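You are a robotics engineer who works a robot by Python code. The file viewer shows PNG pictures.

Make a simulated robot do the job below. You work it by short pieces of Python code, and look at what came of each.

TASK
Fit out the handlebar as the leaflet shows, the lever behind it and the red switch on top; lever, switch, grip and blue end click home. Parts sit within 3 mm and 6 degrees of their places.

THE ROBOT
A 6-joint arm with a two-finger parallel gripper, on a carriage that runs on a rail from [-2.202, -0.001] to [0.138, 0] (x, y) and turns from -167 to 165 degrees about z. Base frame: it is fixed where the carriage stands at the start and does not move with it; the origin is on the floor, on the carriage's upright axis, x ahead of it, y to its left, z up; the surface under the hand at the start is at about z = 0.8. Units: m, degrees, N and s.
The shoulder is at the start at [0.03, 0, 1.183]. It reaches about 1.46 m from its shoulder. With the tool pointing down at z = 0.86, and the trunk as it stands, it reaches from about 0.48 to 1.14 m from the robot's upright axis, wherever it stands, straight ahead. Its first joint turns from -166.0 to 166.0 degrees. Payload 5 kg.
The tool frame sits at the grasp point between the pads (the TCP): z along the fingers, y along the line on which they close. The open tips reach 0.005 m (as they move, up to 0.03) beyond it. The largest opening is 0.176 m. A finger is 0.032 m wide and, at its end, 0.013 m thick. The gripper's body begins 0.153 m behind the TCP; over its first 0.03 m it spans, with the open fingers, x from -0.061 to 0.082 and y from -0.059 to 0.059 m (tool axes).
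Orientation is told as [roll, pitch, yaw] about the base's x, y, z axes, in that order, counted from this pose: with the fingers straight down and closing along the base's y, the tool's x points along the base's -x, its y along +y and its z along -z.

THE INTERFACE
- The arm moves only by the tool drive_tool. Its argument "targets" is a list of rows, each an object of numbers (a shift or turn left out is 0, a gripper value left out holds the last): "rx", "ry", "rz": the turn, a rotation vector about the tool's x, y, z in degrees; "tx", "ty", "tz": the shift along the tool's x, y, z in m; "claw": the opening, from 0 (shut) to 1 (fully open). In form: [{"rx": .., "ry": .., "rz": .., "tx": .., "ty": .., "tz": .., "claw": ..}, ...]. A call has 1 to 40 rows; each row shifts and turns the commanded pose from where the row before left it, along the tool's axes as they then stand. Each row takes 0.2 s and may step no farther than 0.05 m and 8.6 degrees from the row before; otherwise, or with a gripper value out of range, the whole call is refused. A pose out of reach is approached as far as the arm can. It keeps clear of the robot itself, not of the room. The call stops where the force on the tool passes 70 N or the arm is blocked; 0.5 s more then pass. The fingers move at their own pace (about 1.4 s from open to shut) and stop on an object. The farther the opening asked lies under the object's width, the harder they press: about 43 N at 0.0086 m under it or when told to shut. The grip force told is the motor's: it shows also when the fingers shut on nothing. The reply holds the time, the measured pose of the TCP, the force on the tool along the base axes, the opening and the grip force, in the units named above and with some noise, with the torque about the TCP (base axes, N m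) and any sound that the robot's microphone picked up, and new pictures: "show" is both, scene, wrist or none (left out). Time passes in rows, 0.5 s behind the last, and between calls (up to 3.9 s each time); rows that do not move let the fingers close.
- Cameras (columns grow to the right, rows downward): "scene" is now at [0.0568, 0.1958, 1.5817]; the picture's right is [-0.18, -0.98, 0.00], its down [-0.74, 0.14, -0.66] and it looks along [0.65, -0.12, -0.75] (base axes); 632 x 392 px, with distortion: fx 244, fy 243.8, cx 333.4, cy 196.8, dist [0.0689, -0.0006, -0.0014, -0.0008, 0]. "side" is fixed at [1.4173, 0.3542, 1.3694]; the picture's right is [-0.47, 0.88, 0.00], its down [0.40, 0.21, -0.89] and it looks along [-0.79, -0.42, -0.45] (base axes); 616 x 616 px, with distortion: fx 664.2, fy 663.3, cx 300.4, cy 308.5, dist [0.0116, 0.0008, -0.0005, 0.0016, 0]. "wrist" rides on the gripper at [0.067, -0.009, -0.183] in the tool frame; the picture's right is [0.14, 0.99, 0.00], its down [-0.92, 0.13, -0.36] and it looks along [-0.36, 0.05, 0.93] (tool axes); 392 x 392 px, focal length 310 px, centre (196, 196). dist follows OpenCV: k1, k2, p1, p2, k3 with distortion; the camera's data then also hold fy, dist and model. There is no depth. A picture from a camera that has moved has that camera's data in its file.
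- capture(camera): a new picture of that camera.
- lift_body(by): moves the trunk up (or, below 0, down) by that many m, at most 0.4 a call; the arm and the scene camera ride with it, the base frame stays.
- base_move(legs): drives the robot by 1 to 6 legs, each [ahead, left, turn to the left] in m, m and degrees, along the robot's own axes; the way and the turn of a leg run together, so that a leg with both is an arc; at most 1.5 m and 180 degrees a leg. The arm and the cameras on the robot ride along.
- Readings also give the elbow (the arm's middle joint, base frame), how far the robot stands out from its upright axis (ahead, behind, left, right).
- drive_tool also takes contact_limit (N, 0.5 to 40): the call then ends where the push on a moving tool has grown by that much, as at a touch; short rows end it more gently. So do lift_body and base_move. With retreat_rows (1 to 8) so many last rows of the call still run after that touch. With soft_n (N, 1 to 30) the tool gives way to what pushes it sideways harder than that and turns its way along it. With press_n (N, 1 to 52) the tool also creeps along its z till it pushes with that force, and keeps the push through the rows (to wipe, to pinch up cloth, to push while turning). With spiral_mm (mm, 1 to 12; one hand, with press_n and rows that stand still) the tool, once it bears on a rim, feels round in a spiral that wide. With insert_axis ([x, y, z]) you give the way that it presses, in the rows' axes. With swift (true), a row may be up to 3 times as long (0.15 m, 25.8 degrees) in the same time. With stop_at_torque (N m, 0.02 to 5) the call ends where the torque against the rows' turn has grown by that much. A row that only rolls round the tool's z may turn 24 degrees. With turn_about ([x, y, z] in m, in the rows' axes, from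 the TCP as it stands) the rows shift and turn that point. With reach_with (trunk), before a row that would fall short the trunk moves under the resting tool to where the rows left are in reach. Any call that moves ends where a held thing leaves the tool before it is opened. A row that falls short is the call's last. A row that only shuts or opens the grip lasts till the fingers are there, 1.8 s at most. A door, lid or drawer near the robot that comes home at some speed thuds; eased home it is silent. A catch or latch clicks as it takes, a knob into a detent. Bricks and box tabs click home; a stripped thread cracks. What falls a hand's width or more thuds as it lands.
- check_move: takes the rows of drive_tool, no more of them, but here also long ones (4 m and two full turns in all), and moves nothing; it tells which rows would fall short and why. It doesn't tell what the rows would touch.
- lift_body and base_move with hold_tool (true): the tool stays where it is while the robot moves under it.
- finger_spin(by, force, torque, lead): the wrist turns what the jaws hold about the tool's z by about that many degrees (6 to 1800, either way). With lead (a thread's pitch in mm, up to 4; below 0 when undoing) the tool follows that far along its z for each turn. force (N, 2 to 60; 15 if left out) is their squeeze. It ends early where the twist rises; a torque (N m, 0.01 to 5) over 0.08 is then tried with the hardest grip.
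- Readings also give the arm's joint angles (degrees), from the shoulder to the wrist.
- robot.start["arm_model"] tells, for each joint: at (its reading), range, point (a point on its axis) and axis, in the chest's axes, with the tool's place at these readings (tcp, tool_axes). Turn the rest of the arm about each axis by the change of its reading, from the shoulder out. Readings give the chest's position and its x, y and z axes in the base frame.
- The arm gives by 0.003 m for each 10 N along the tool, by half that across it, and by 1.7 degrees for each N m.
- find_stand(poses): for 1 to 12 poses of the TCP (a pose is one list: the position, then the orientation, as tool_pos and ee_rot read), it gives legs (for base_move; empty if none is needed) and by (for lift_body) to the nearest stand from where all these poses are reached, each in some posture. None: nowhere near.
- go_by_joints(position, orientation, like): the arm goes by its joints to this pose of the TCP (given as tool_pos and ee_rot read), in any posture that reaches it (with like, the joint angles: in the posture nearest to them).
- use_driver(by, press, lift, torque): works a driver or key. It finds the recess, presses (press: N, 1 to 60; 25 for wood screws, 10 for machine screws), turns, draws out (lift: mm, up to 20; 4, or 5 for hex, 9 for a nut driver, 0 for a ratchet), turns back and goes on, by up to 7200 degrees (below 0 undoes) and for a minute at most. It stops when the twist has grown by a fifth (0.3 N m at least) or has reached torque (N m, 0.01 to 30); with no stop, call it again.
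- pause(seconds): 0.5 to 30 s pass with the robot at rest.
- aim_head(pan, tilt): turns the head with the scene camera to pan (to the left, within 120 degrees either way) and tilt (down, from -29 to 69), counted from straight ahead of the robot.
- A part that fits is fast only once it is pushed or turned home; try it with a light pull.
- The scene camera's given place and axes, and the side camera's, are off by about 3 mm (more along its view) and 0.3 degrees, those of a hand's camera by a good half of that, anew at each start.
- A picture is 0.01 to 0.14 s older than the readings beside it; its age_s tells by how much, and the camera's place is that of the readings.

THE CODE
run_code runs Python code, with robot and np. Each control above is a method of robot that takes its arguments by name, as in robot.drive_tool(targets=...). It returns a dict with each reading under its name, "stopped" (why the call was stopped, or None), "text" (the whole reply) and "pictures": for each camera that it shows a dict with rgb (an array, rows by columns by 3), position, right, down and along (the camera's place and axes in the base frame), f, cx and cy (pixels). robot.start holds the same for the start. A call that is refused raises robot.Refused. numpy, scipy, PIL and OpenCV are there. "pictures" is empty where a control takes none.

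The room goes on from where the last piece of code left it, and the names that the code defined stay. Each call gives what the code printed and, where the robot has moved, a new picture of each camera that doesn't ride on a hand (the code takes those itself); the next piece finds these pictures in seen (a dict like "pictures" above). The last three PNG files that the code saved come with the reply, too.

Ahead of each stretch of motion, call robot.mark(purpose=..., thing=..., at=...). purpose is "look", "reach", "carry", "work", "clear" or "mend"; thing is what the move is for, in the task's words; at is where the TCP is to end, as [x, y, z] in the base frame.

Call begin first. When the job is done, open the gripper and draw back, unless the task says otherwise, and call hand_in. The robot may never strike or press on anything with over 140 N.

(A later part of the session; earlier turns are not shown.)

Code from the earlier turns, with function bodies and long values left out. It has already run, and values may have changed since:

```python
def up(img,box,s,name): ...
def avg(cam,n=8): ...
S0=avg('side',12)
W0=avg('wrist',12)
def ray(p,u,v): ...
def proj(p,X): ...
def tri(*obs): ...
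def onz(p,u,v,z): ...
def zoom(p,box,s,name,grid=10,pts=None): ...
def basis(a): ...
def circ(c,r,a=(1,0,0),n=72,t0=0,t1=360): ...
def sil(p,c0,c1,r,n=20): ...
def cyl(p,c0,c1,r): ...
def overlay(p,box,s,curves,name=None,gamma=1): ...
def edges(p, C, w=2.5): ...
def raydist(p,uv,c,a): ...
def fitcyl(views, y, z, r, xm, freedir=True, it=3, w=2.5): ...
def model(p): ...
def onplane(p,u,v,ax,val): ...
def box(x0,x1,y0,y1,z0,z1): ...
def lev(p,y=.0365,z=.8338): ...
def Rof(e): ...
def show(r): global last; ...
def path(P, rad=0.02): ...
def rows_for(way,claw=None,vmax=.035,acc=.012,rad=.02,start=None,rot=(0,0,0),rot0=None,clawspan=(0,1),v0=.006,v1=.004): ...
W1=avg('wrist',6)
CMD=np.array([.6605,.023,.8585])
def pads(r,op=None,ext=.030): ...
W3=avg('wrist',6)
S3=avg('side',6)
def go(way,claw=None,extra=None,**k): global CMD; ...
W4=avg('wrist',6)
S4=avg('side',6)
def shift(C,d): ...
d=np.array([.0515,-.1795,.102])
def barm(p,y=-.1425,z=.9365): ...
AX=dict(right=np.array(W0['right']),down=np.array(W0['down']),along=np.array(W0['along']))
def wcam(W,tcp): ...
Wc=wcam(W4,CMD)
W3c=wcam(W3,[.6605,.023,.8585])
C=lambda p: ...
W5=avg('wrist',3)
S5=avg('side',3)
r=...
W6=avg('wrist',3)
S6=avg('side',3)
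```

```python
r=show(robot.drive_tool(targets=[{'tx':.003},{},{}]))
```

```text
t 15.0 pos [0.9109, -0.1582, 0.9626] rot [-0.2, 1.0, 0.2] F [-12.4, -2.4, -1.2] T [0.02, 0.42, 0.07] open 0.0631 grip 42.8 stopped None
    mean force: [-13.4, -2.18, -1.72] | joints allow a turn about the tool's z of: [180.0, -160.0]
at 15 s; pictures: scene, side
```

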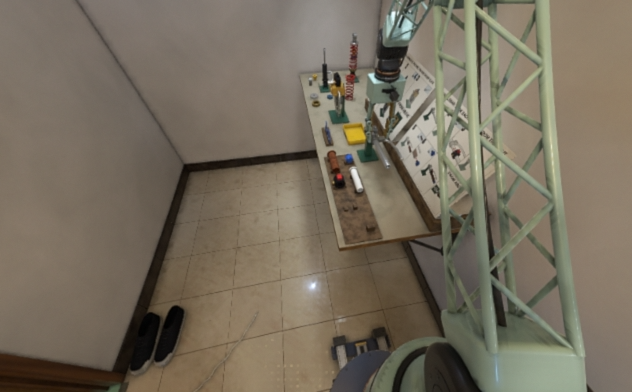

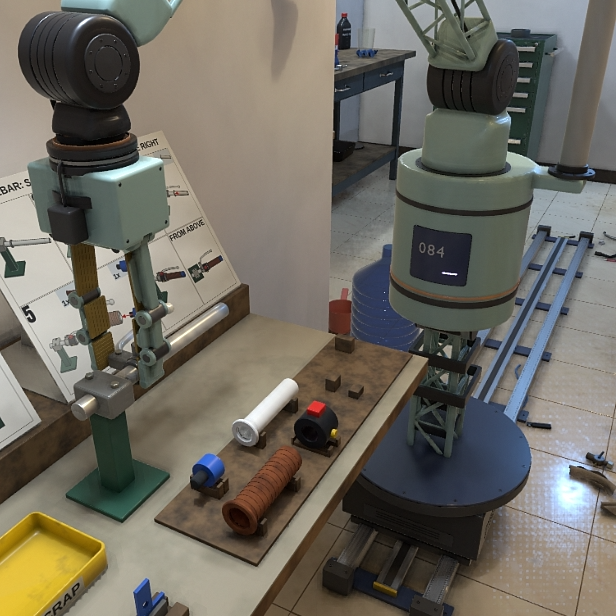

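```python
r=show(robot.drive_tool(targets=[{'tx':.0035},{'tx':.003},{},{}]))
CMD=np.array([.9085,-.1567,.962])
```

```text
t 15.9 pos [0.9105, -0.1582, 0.9627] rot [-0.1, 0.1, 0.2] F [6.3, -1.6, -2.9] T [-0.05, 0.1, 0.08] open 0.0631 grip 42.7 stopped None
    mean force: [5.61, -2.11, -2.42] | joints allow a turn about the tool's z of: [180.0, -160.0]
at 16 s; pictures: scene, side
```

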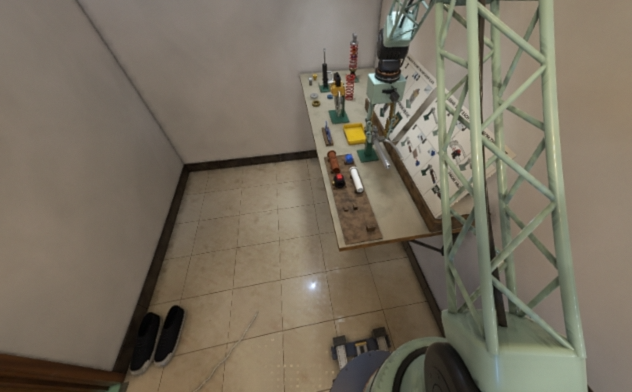

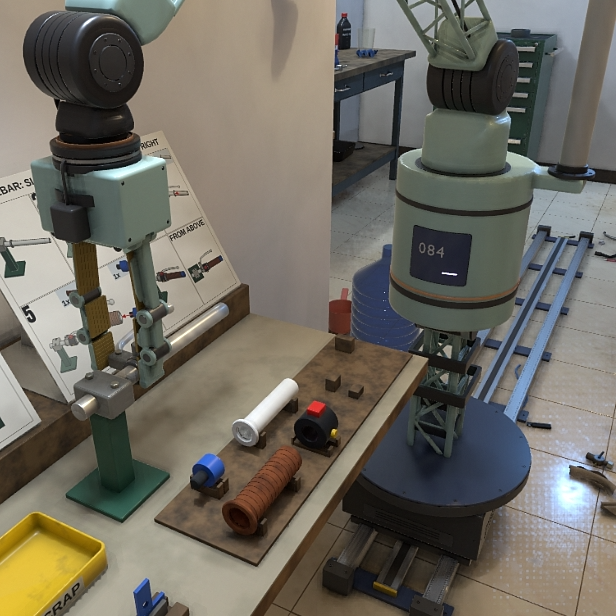

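```python
W1c=wcam(W1,[.6605,.023,.915]);W0c=wcam(W0,[.6869,.0329,1.1531])
def sw(p,y=.0372,z=.8335,r=.024,x0=.7635,x1=.7985):
    return cyl(p,[x0,y,z],[x1,y,z],r)+[circ([x1,y,z],.0128),circ([x0,y,z],.0128)]+cyl(p,[(x0+x1)/2,y+r,z-.002],[(x0+x1)/2,y+r+.004,z-.002],.005)+box((x0+x1)/2-.01,(x0+x1)/2+.01,y-.009,y+.009,z+.023,z+.032)
overlay(S0,(285,392,345,460),15,sw(S0),'a.png',.5)
overlay(W1c,(160,238,232,315),13,sw(W1c),'b.png',.5)
overlay(W0c,(170,155,218,200),18,sw(W0c),'c.png',.5)
```

```text
at 16 s; pictures: a.png, b.png, c.png
```

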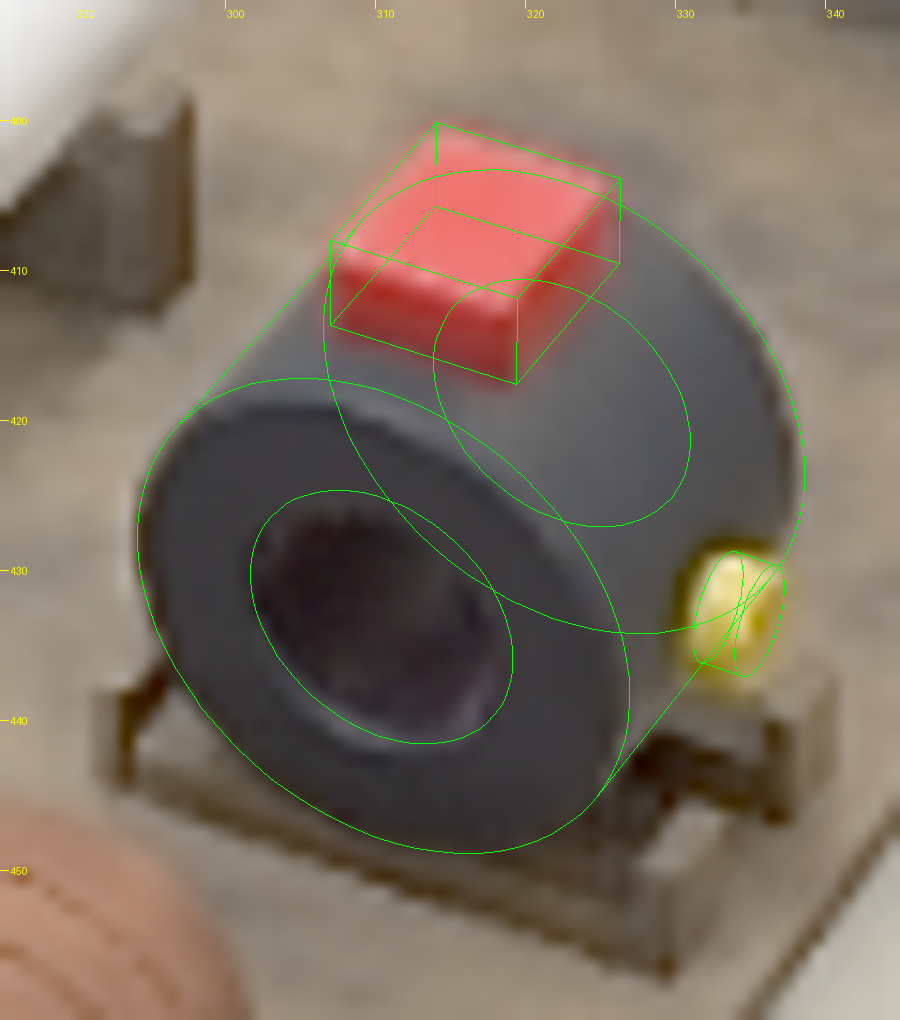

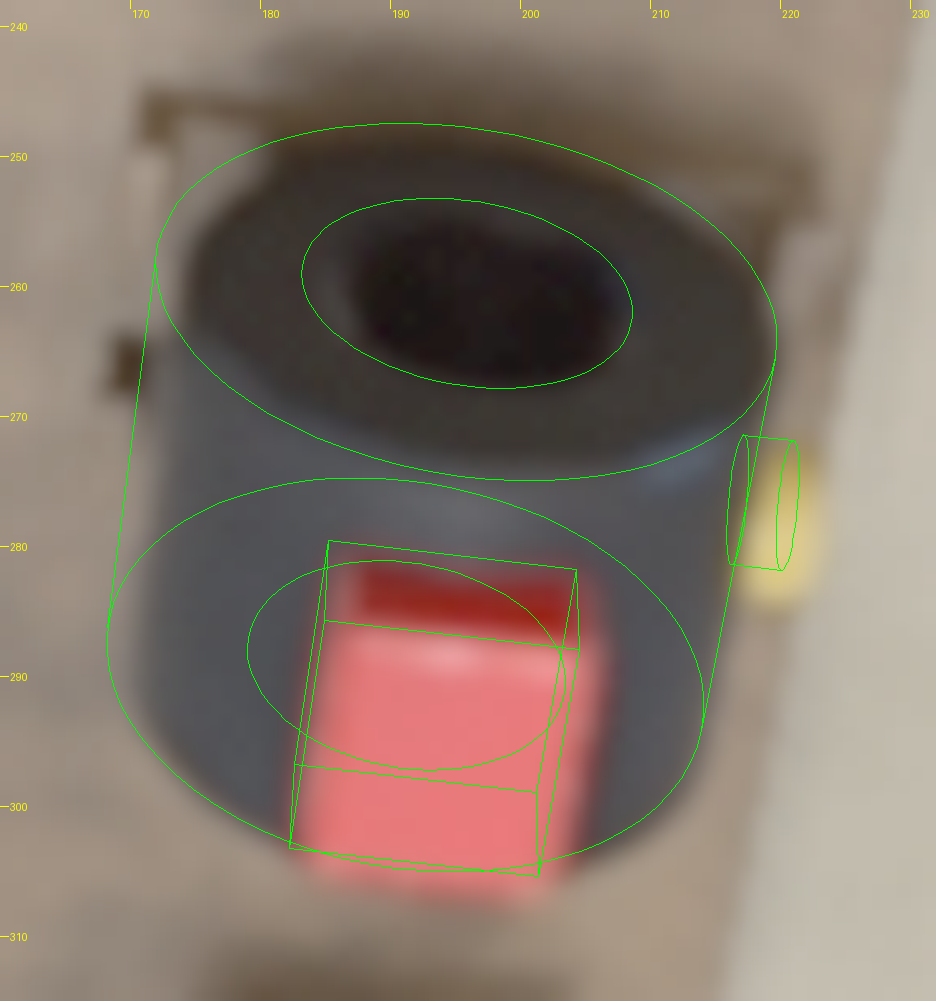

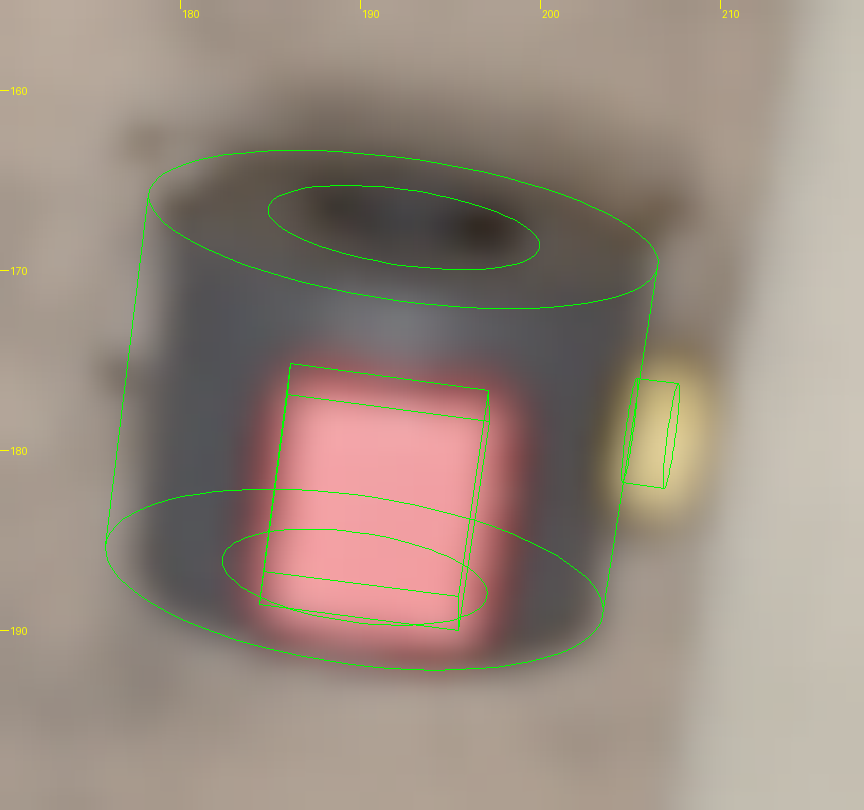

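```python
robot.mark(purpose='clear',thing='lever',at=[.9105,-.1572,1.015])
show(robot.drive_tool(targets=[{'tx':-.002,'ty':-.0005},{'claw':.43}]));CMD=np.array([.9105,-.1572,.962])
robot.mark(purpose='reach',thing='red switch',at=[.7595,.0378,.851])
go([[.9105,-.1572,1.035],[.7595,.0378,.99],[.7595,.0378,.895]],rad=[.028,.06],claw=.35,clawspan=(.3,.7))
W7=wcam(avg('wrist',6),CMD);S7=avg('side',6)
s2=lambda p:sw(p,.0378,.8338,.0232,.7645,.7995)
overlay(W7,(130,130,290,270),7,s2(W7),'a.png',.6)
overlay(S7,(270,340,370,465),9,s2(S7)+pads(dict(tool_pos=CMD,ee_rot=[0,0,0],opening=.064)),'b.png',.6)
overlay(S7,(60,290,240,430),6,[],'c.png')
```

```text
t 16.9 pos [0.9105, -0.1579, 0.9616] rot [0.0, 0.2, 0.2] F [0.3, 0.4, 0.3] T [-0.01, 0.03, 0.0] open 0.0766 grip 0.0 stopped None
    joints allow a turn about the tool's z of: [180.0, -160.0]
t 20.2 pos [0.7593, 0.0372, 0.8956] rot [-0.1, 0.0, 0.0] F [-0.7, 0.3, 0.5] T [-0.02, 0.02, -0.01] open 0.0617 grip 0.0 stopped None
    joints allow a turn about the tool's z of: [170.0, -170.0]
at 20 s; pictures: scene, side, a.png, b.png, c.png
```

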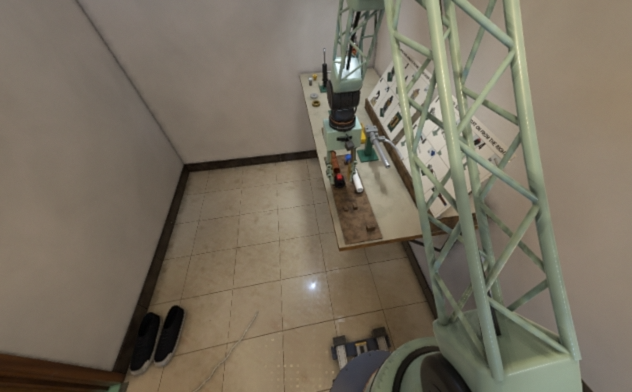

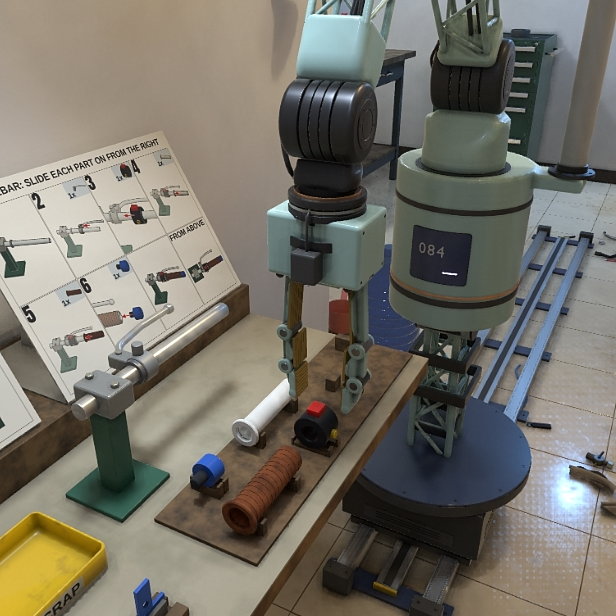

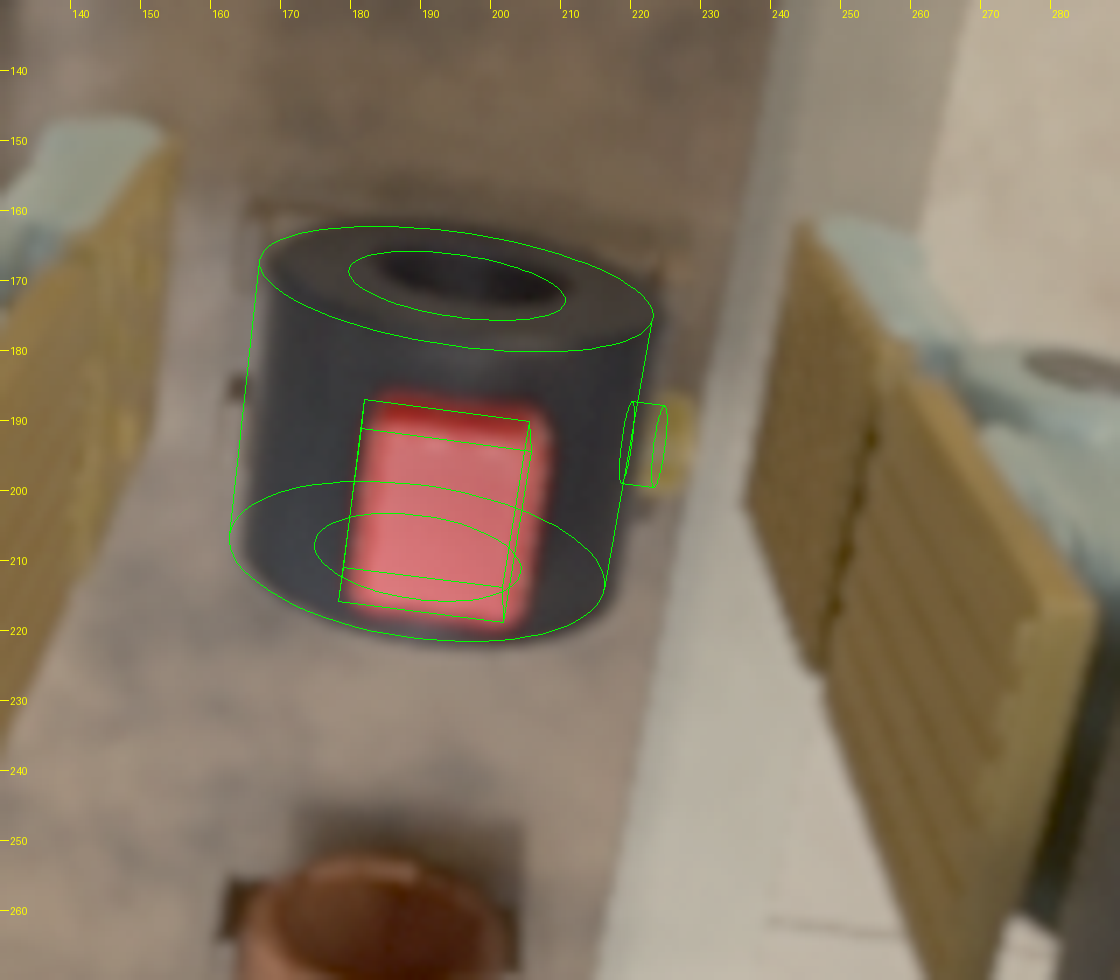

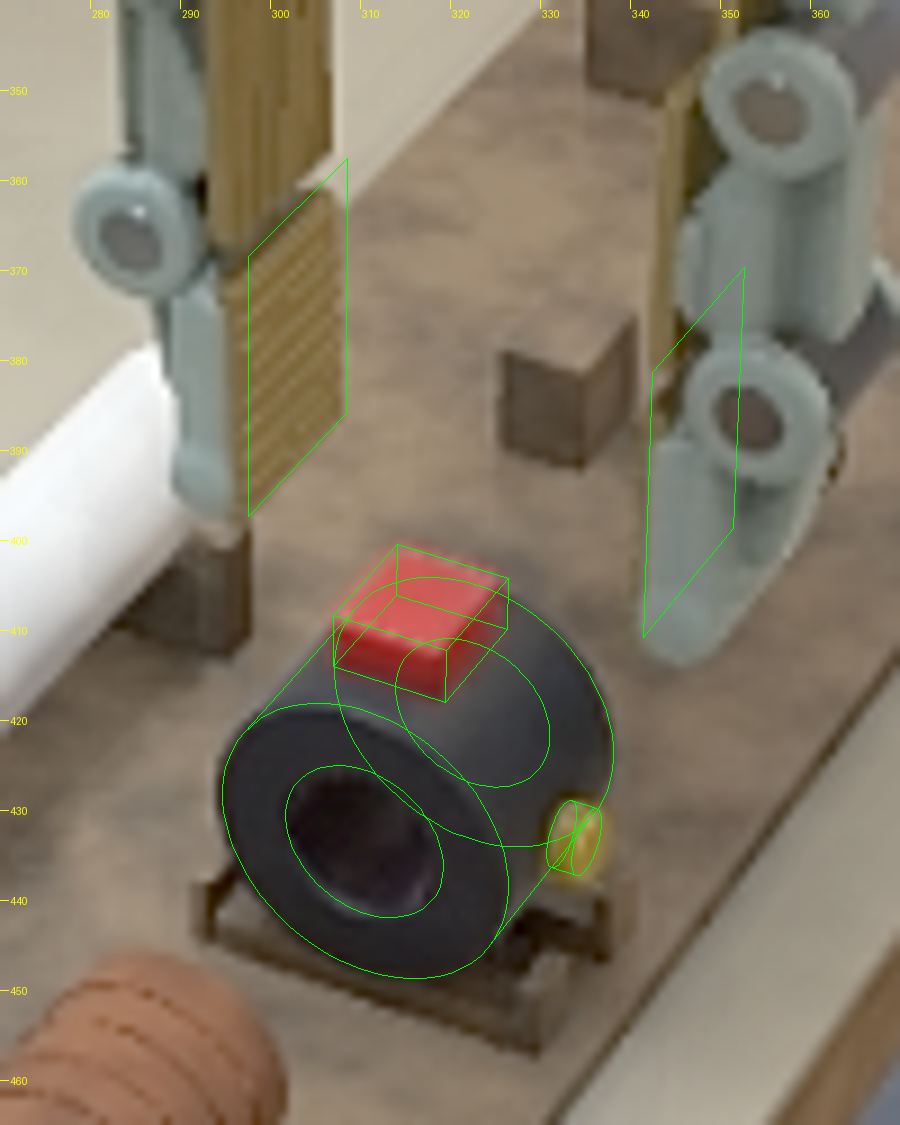

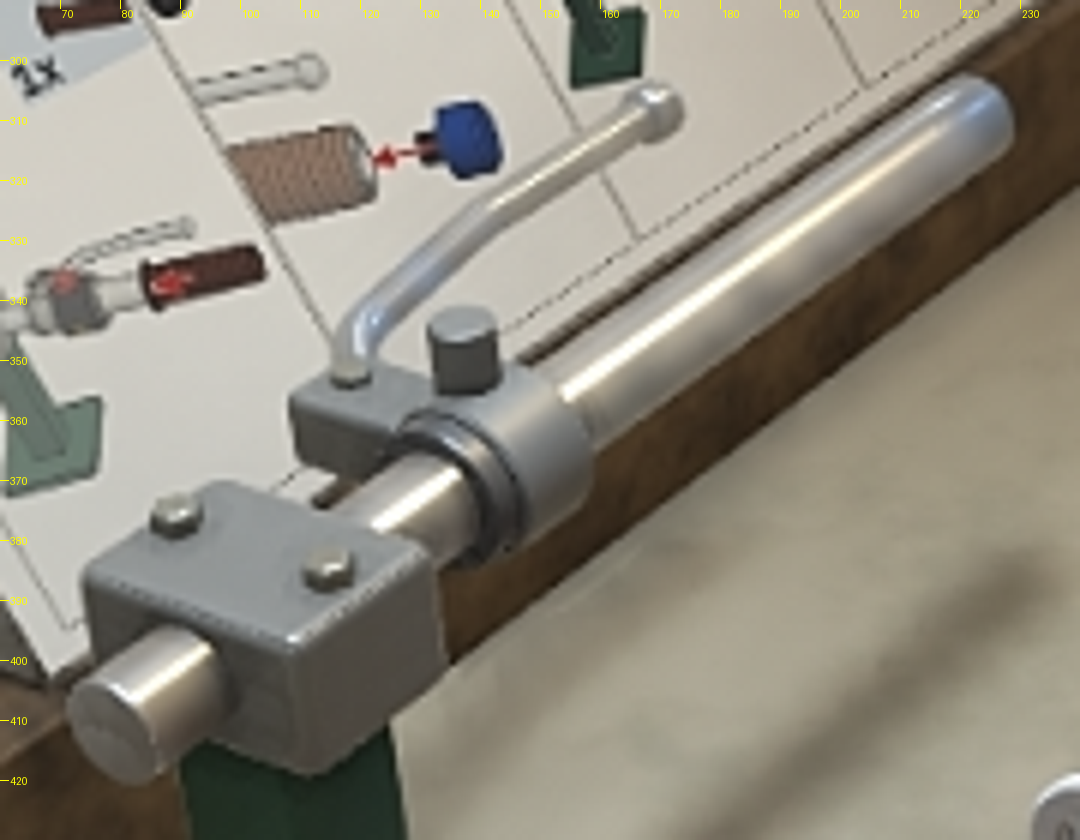

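```python
print('ball on bar',onplane(S7,168.5,308.5,1,-.1426-.0712))
go([[.7588,.0385,.8515]])
W8=wcam(avg('wrist',4),CMD);S8=avg('side',4)
overlay(W8,(130,130,290,270),7,[],'a.png',.6)
overlay(S8,(270,370,370,465),9,[],'b.png',.6)
```

```text
ball on bar [ 0.7584 -0.2138  0.9371]
t 21.4 pos [0.7602, 0.0378, 0.8513] rot [-0.1, 0.0, 0.0] F [-0.5, -0.3, 0.3] T [-0.04, -0.01, -0.03] open 0.0617 grip 0.1 stopped None
    joints allow a turn about the tool's z of: [170.0, -170.0]
at 21 s; pictures: scene, side, a.png, b.png
```

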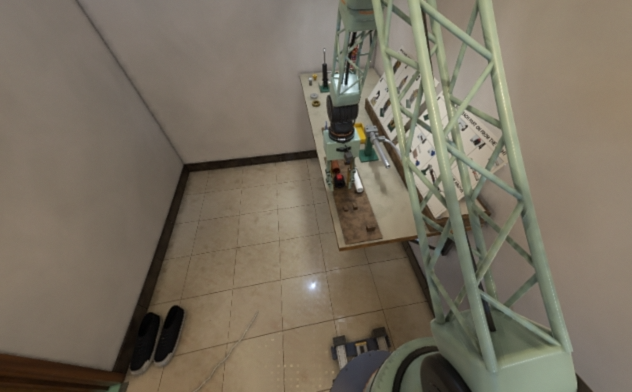

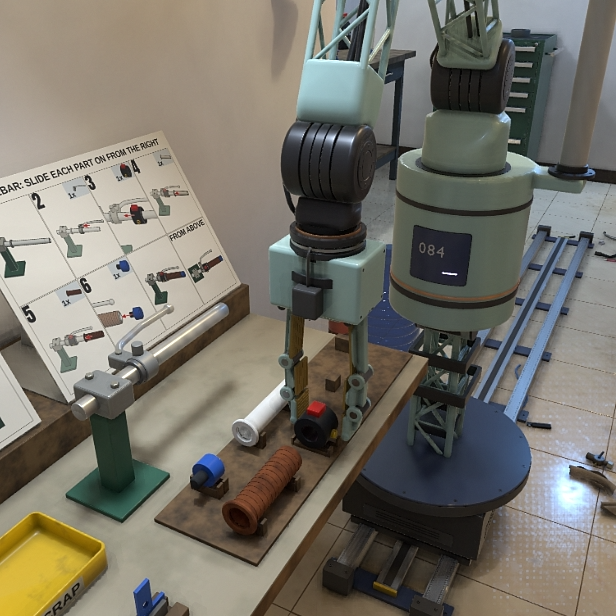

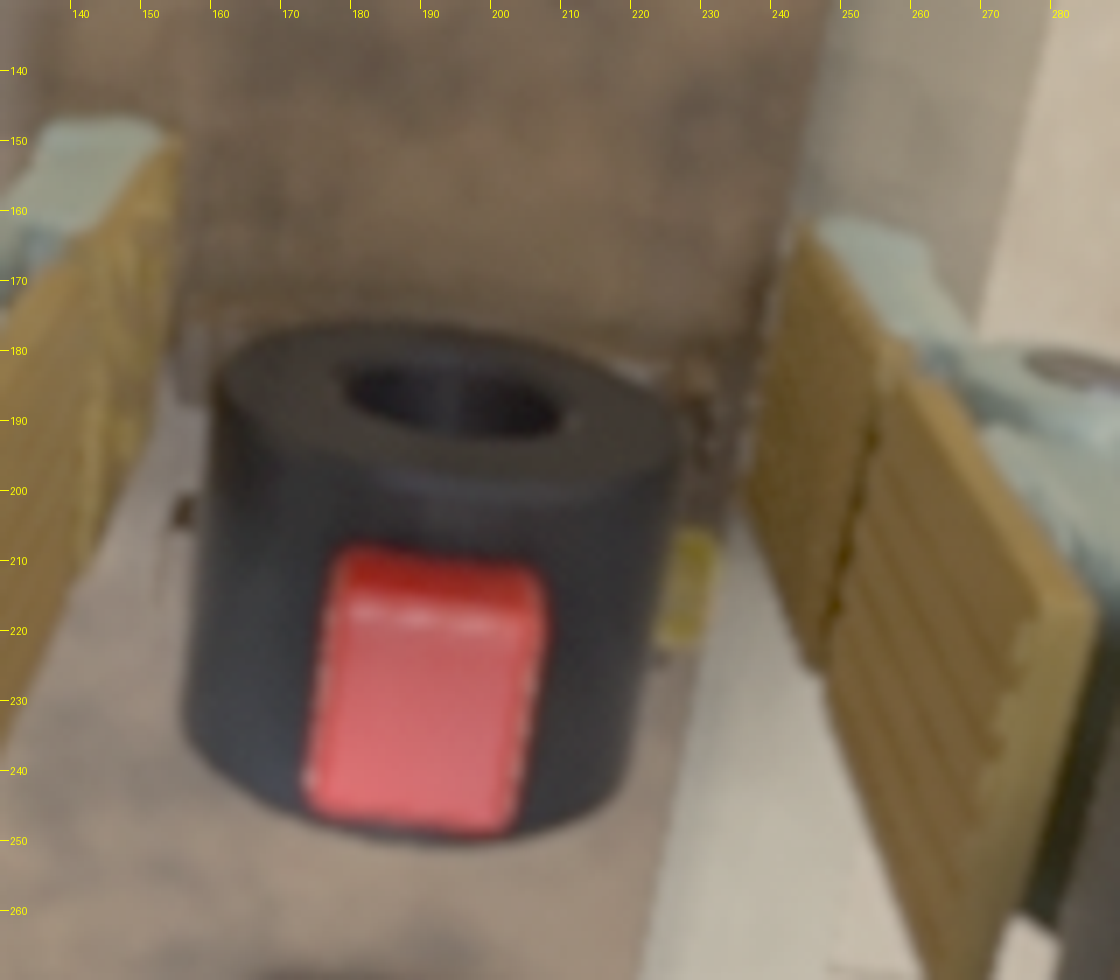

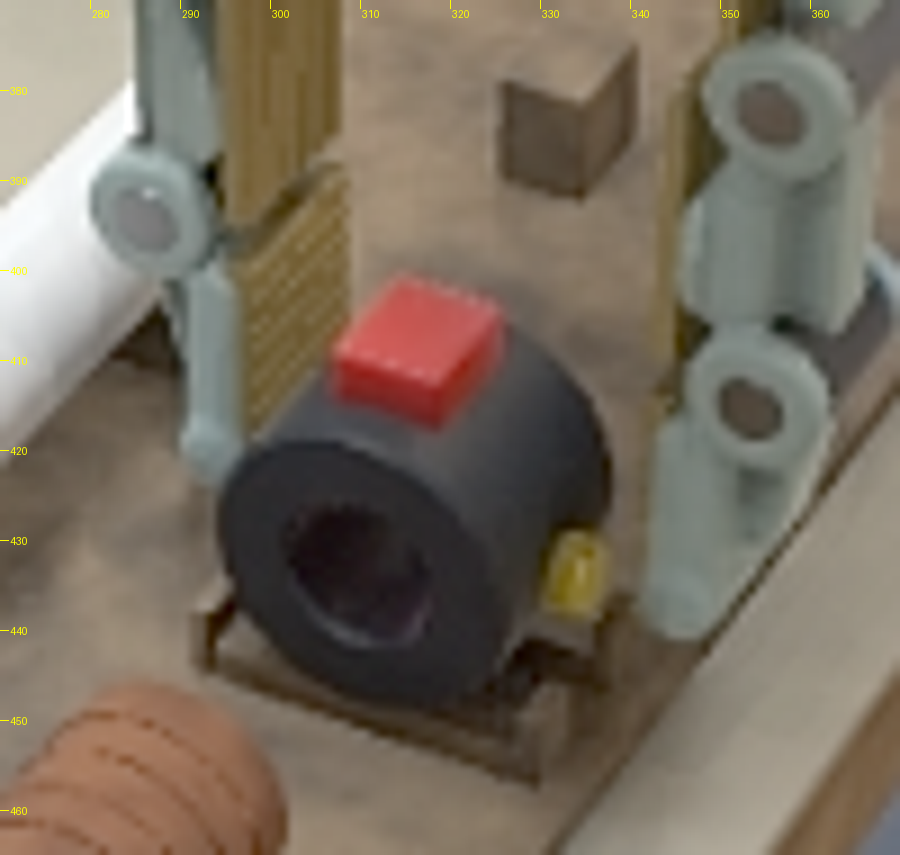

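```python
print('pad tip front',onz(W8,236.5,202,.8215),'pad tip rear',onz(W8,244,162,.8215),'upper',onz(W8,246.5,227,.8215+.043))
print('yellow rear',onz(W8,229.5,205.5,.8325),'front',onz(W8,227,222.5,.8325))
print('rear face',onz(W8,226.5,190.5,.8338),onz(W8,161,184,.8338))
overlay(W8,(205,170,260,235),16,[np.array([[x,.055,.8325],[x,.075,.8325]]) for x in(.765,.770,.775,.780)],'a.png',.6)
```

```text
pad tip front [0.7744 0.071  0.8215] pad tip rear [0.7435 0.0705 0.8215] upper [0.7732 0.0717 0.8645]
yellow rear [0.7734 0.0644 0.8325] front [0.7869 0.065  0.8325]
rear face [0.7621 0.0601 0.8338] [0.7637 0.0148 0.8338]
at 21 s; pictures: a.png
```

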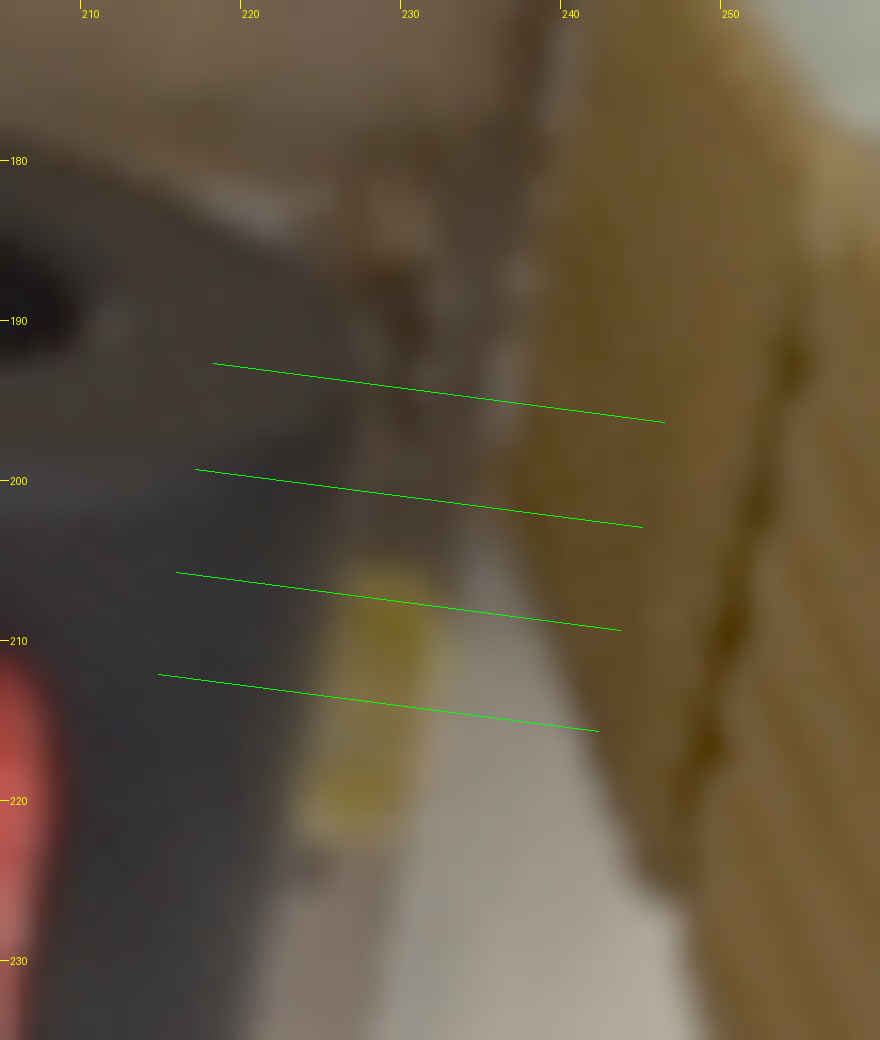

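```python
show(robot.drive_tool(targets=[{'tx':.0017,'ty':-.0008},{'claw':.32},{'claw':.19}]));CMD=CMD+[-.0017,-.0008,0]
W9=wcam(avg('wrist',6),CMD);S9=avg('side',6)
overlay(W9,(130,130,290,270),7,[],'a.png',.6)
overlay(S9,(270,370,370,465),9,[],'b.png',.6)
```

```text
t 22.5 pos [0.7576, 0.0387, 0.8519] rot [0.0, -0.1, 0.0] F [0.0, -0.5, -0.2] T [0.0, 0.01, 0.01] open 0.046 grip 42.8 stopped None
    mean force: [0.02, 0.6, -0.12] | joints allow a turn about the tool's z of: [170.0, -170.0]
at 23 s; pictures: scene, side, a.png, b.png
```

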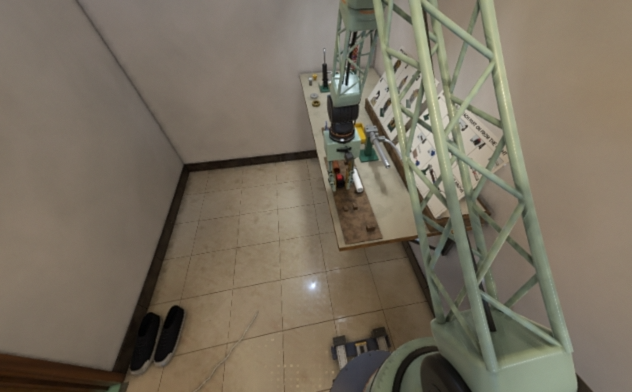

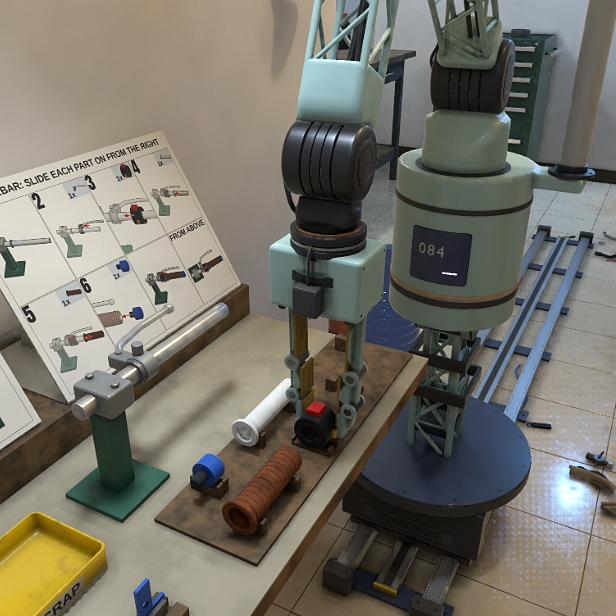

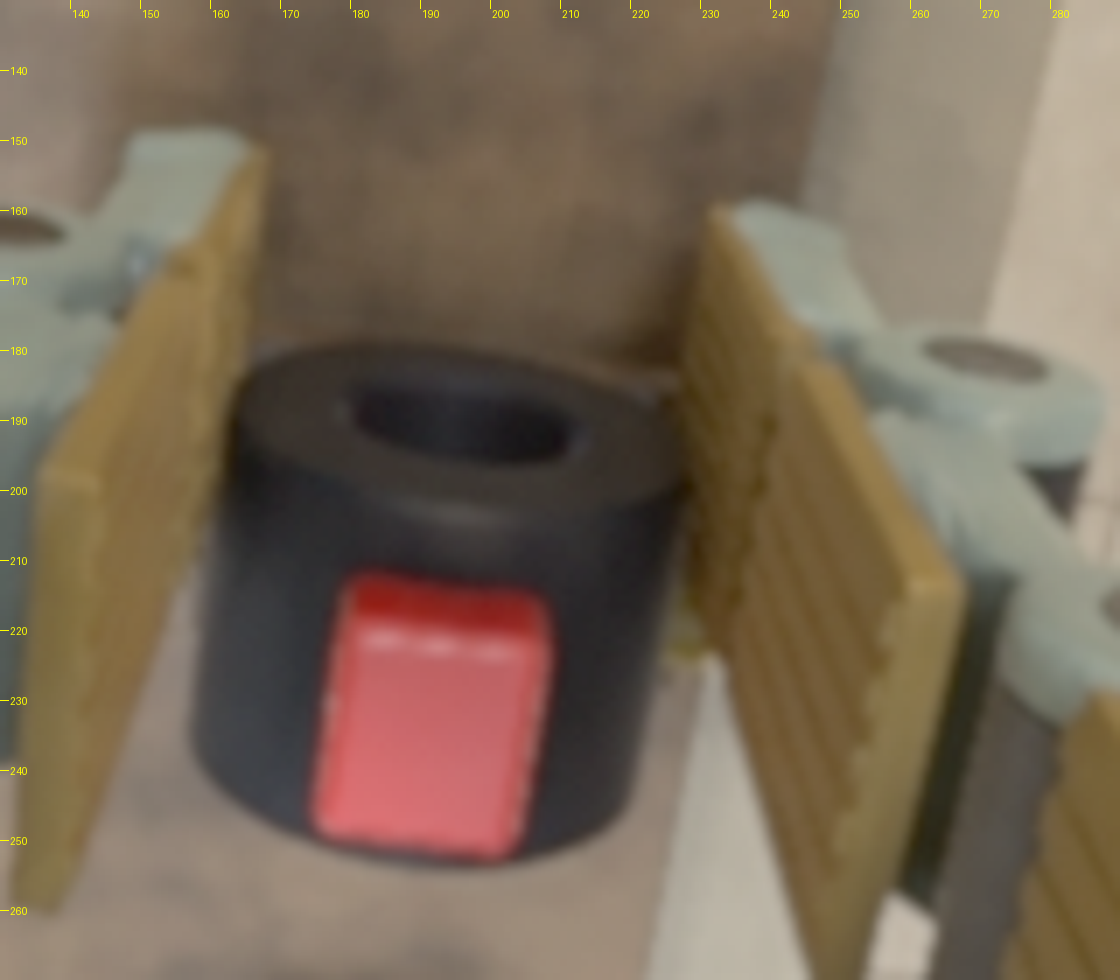

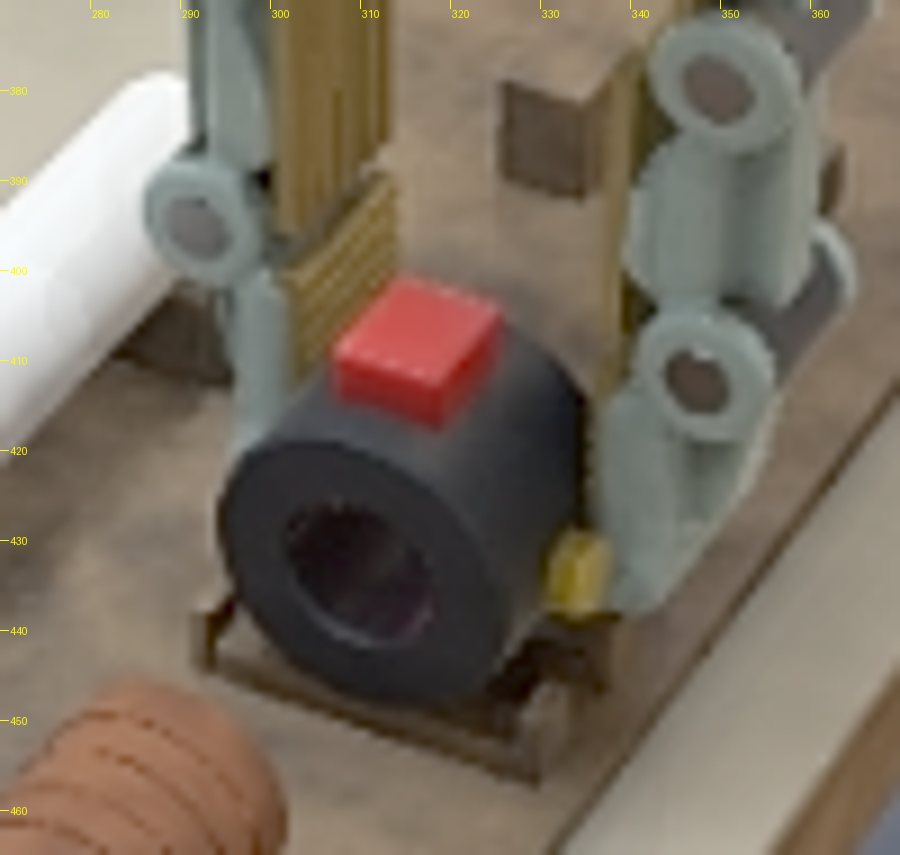

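```python
robot.mark(purpose='carry',thing='red switch',at=[.847,-.1429,.9554])
P9=CMD.copy()
go([[CMD[0],CMD[1],.915],[.632,-.1429,.9554],[.6706,-.1429,.9554]],rad=[.04,.03])
W10=wcam(avg('wrist',6),CMD);S10=avg('side',6)
print('bar',fitcyl([(S0,.735,.90,(0,1)),(W10,.735,.76,(0,1))],-.1425,.9375,.011,.73,freedir=False,w=2))
print('red before',tri((S9,316.2,406.2),(W9,191.5,236.5)))
d=CMD-P9
s3=lambda p:shift(sw(p,.0383,.8338,.023,.7635,.7985),d)+barm(p,-.1426,.9377)
overlay(W10,(140,160,260,320),7,s3(W10),'a.png',.6)
overlay(S10,(195,265,270,335),14,s3(S10),'b.png',.6)
overlay(S10,(195,265,270,335),14,[],'c.png',.6)
```

```text
t 25.4 pos [0.6702, -0.143, 0.9547] rot [-0.1, 0.0, 0.0] F [-0.8, 0.3, -1.6] T [0.02, -0.02, -0.02] open 0.046 grip 42.8 stopped None
    joints allow a turn about the tool's z of: [180.0, -160.0]
bar (array([-0.1415,  0.9386,  0.0109,  0.    , -0.    ]), array([ 0.1 ,  0.12, -0.11, -0.1 ]), array([0.09, 0.15, 0.41, 0.06]))
red before (array([0.7822, 0.0377, 0.8659]), [array([0.5, 0.1]), array([-1. ,  0.3])])
at 25 s; pictures: scene, side, a.png, b.png, c.png
```

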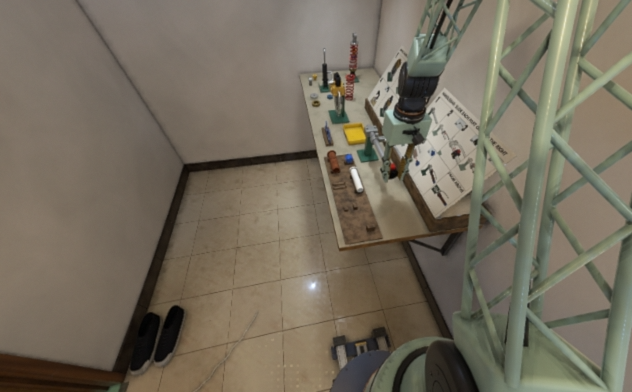

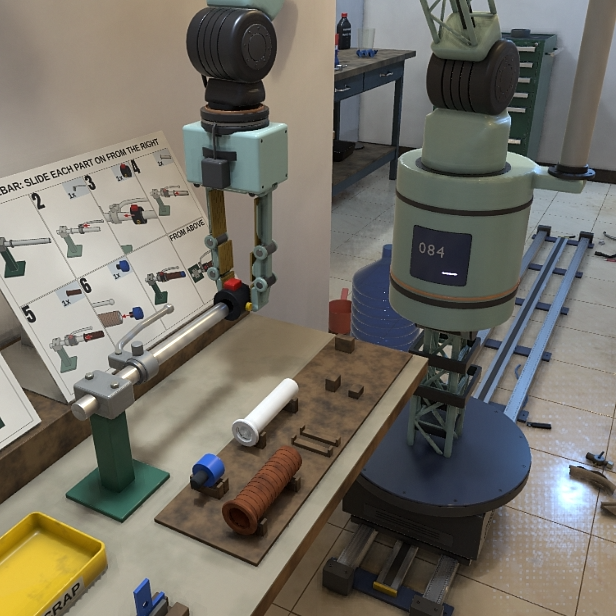

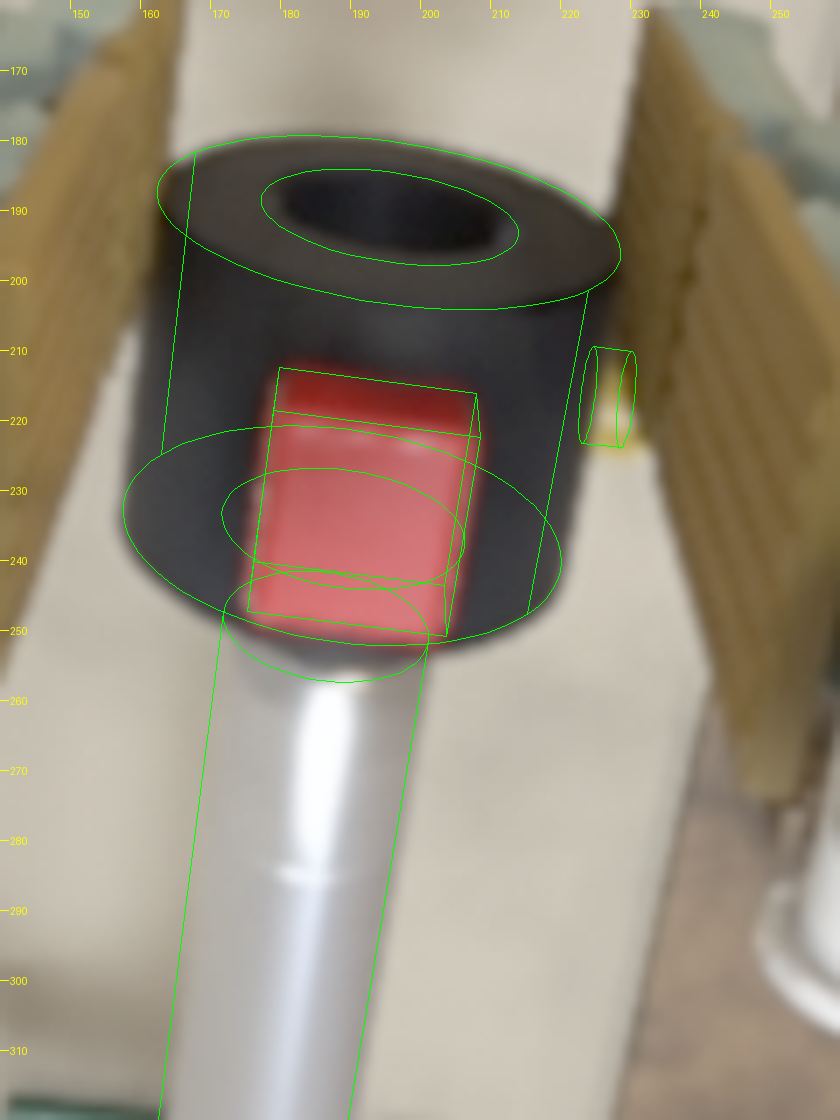

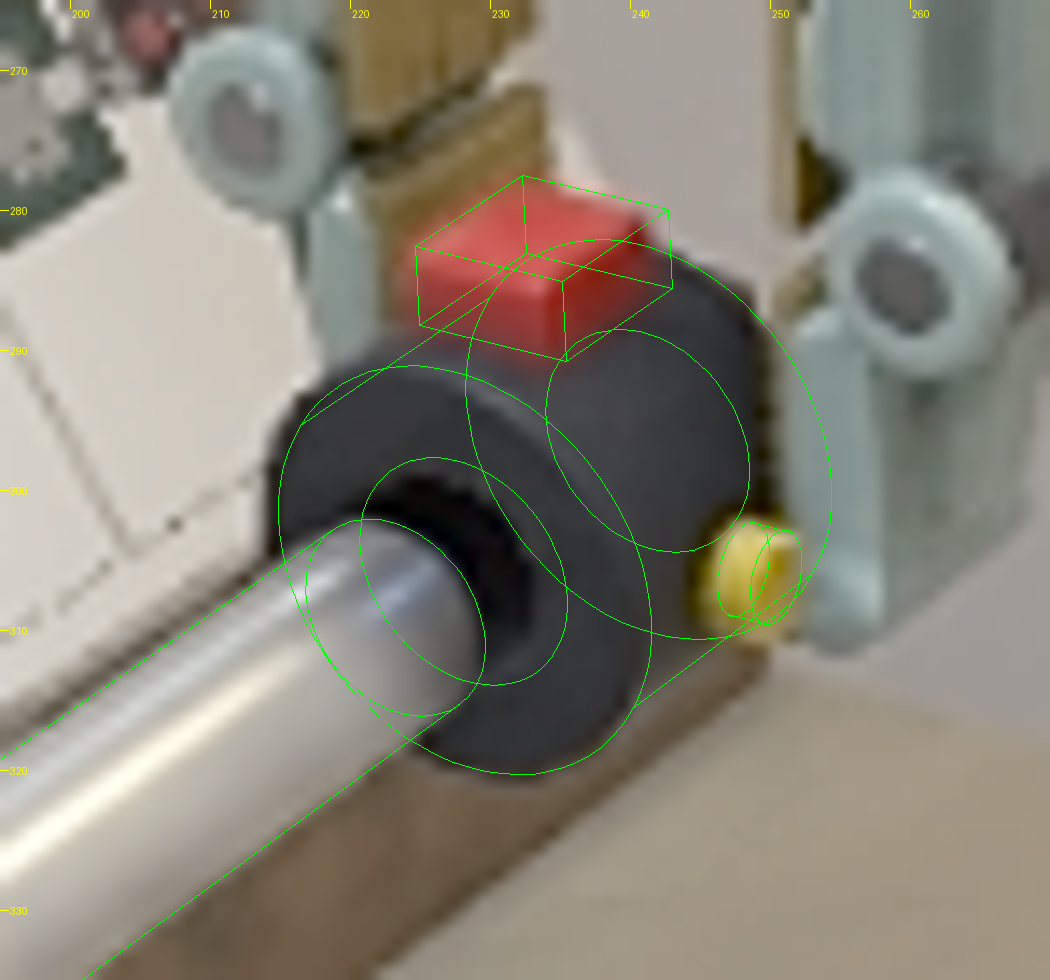

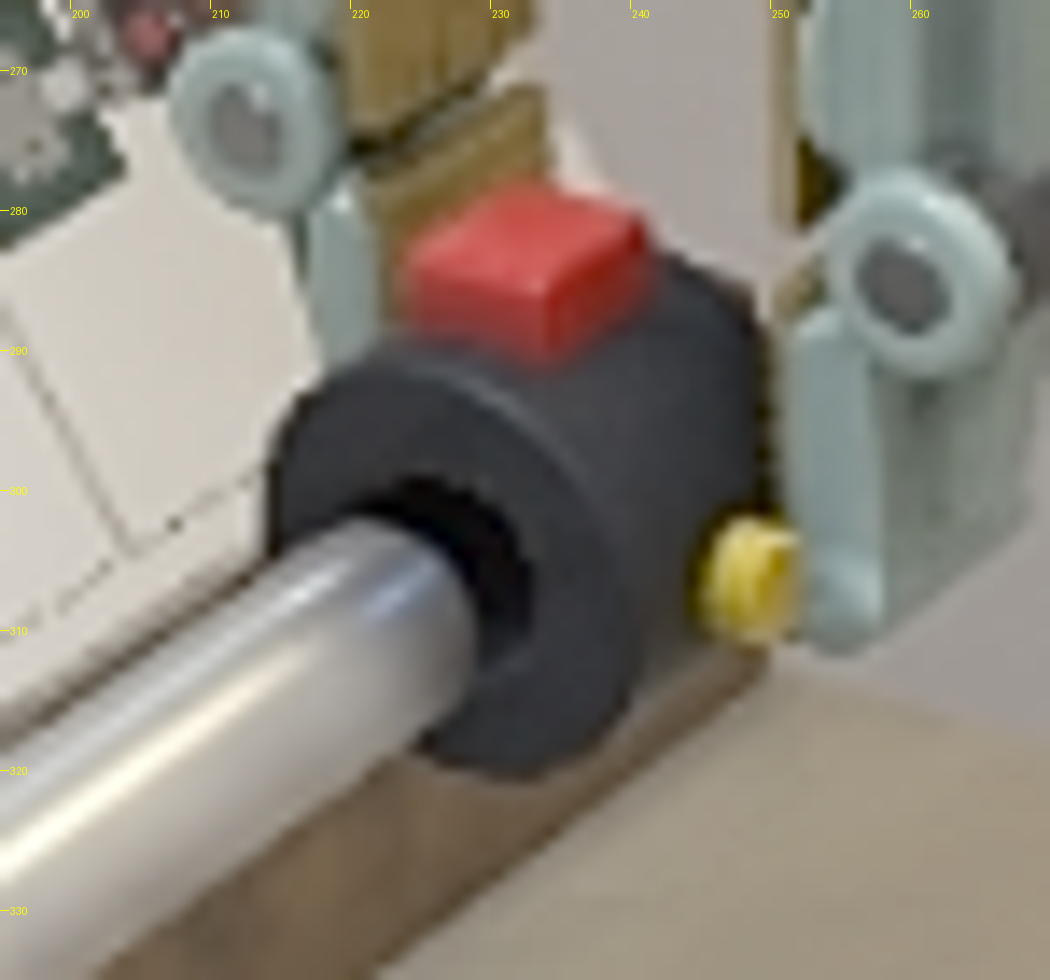

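```python
robot.mark(purpose='work',thing='red switch',at=[.848,-.1424,.9556])
r=go([[.676,-.1424,.9556],[.715,-.1424,.9556]],rad=.002,vmax=.005,contact_limit=8)
if r['stopped'] is None and np.linalg.norm(r['contact_force'])<6:
    r=go([[.833,-.1427,.9555]],vmax=.016,acc=.005)
W11=wcam(avg('wrist',3),CMD);S11=avg('side',3)
overlay(W11,(100,130,280,330),5,[],'a.png',.7)
overlay(S11,(100,300,210,400),9,[],'b.png',.7)
```

```text
t 27.6 pos [0.7145, -0.1432, 0.9544] rot [-0.1, 0.0, -0.1] F [0.5, -1.4, -0.9] T [0.0, 0.02, -0.03] open 0.046 grip 42.6 stopped None
    joints allow a turn about the tool's z of: [180.0, -160.0]
t 30.1 pos [0.8329, -0.1409, 0.9546] rot [0.0, -0.2, 0.0] F [-0.2, 0.6, -0.9] T [-0.03, 0.04, 0.01] open 0.046 grip 42.9 stopped None
    joints allow a turn about the tool's z of: [180.0, -160.0]
at 30 s; pictures: scene, side, a.png, b.png
```

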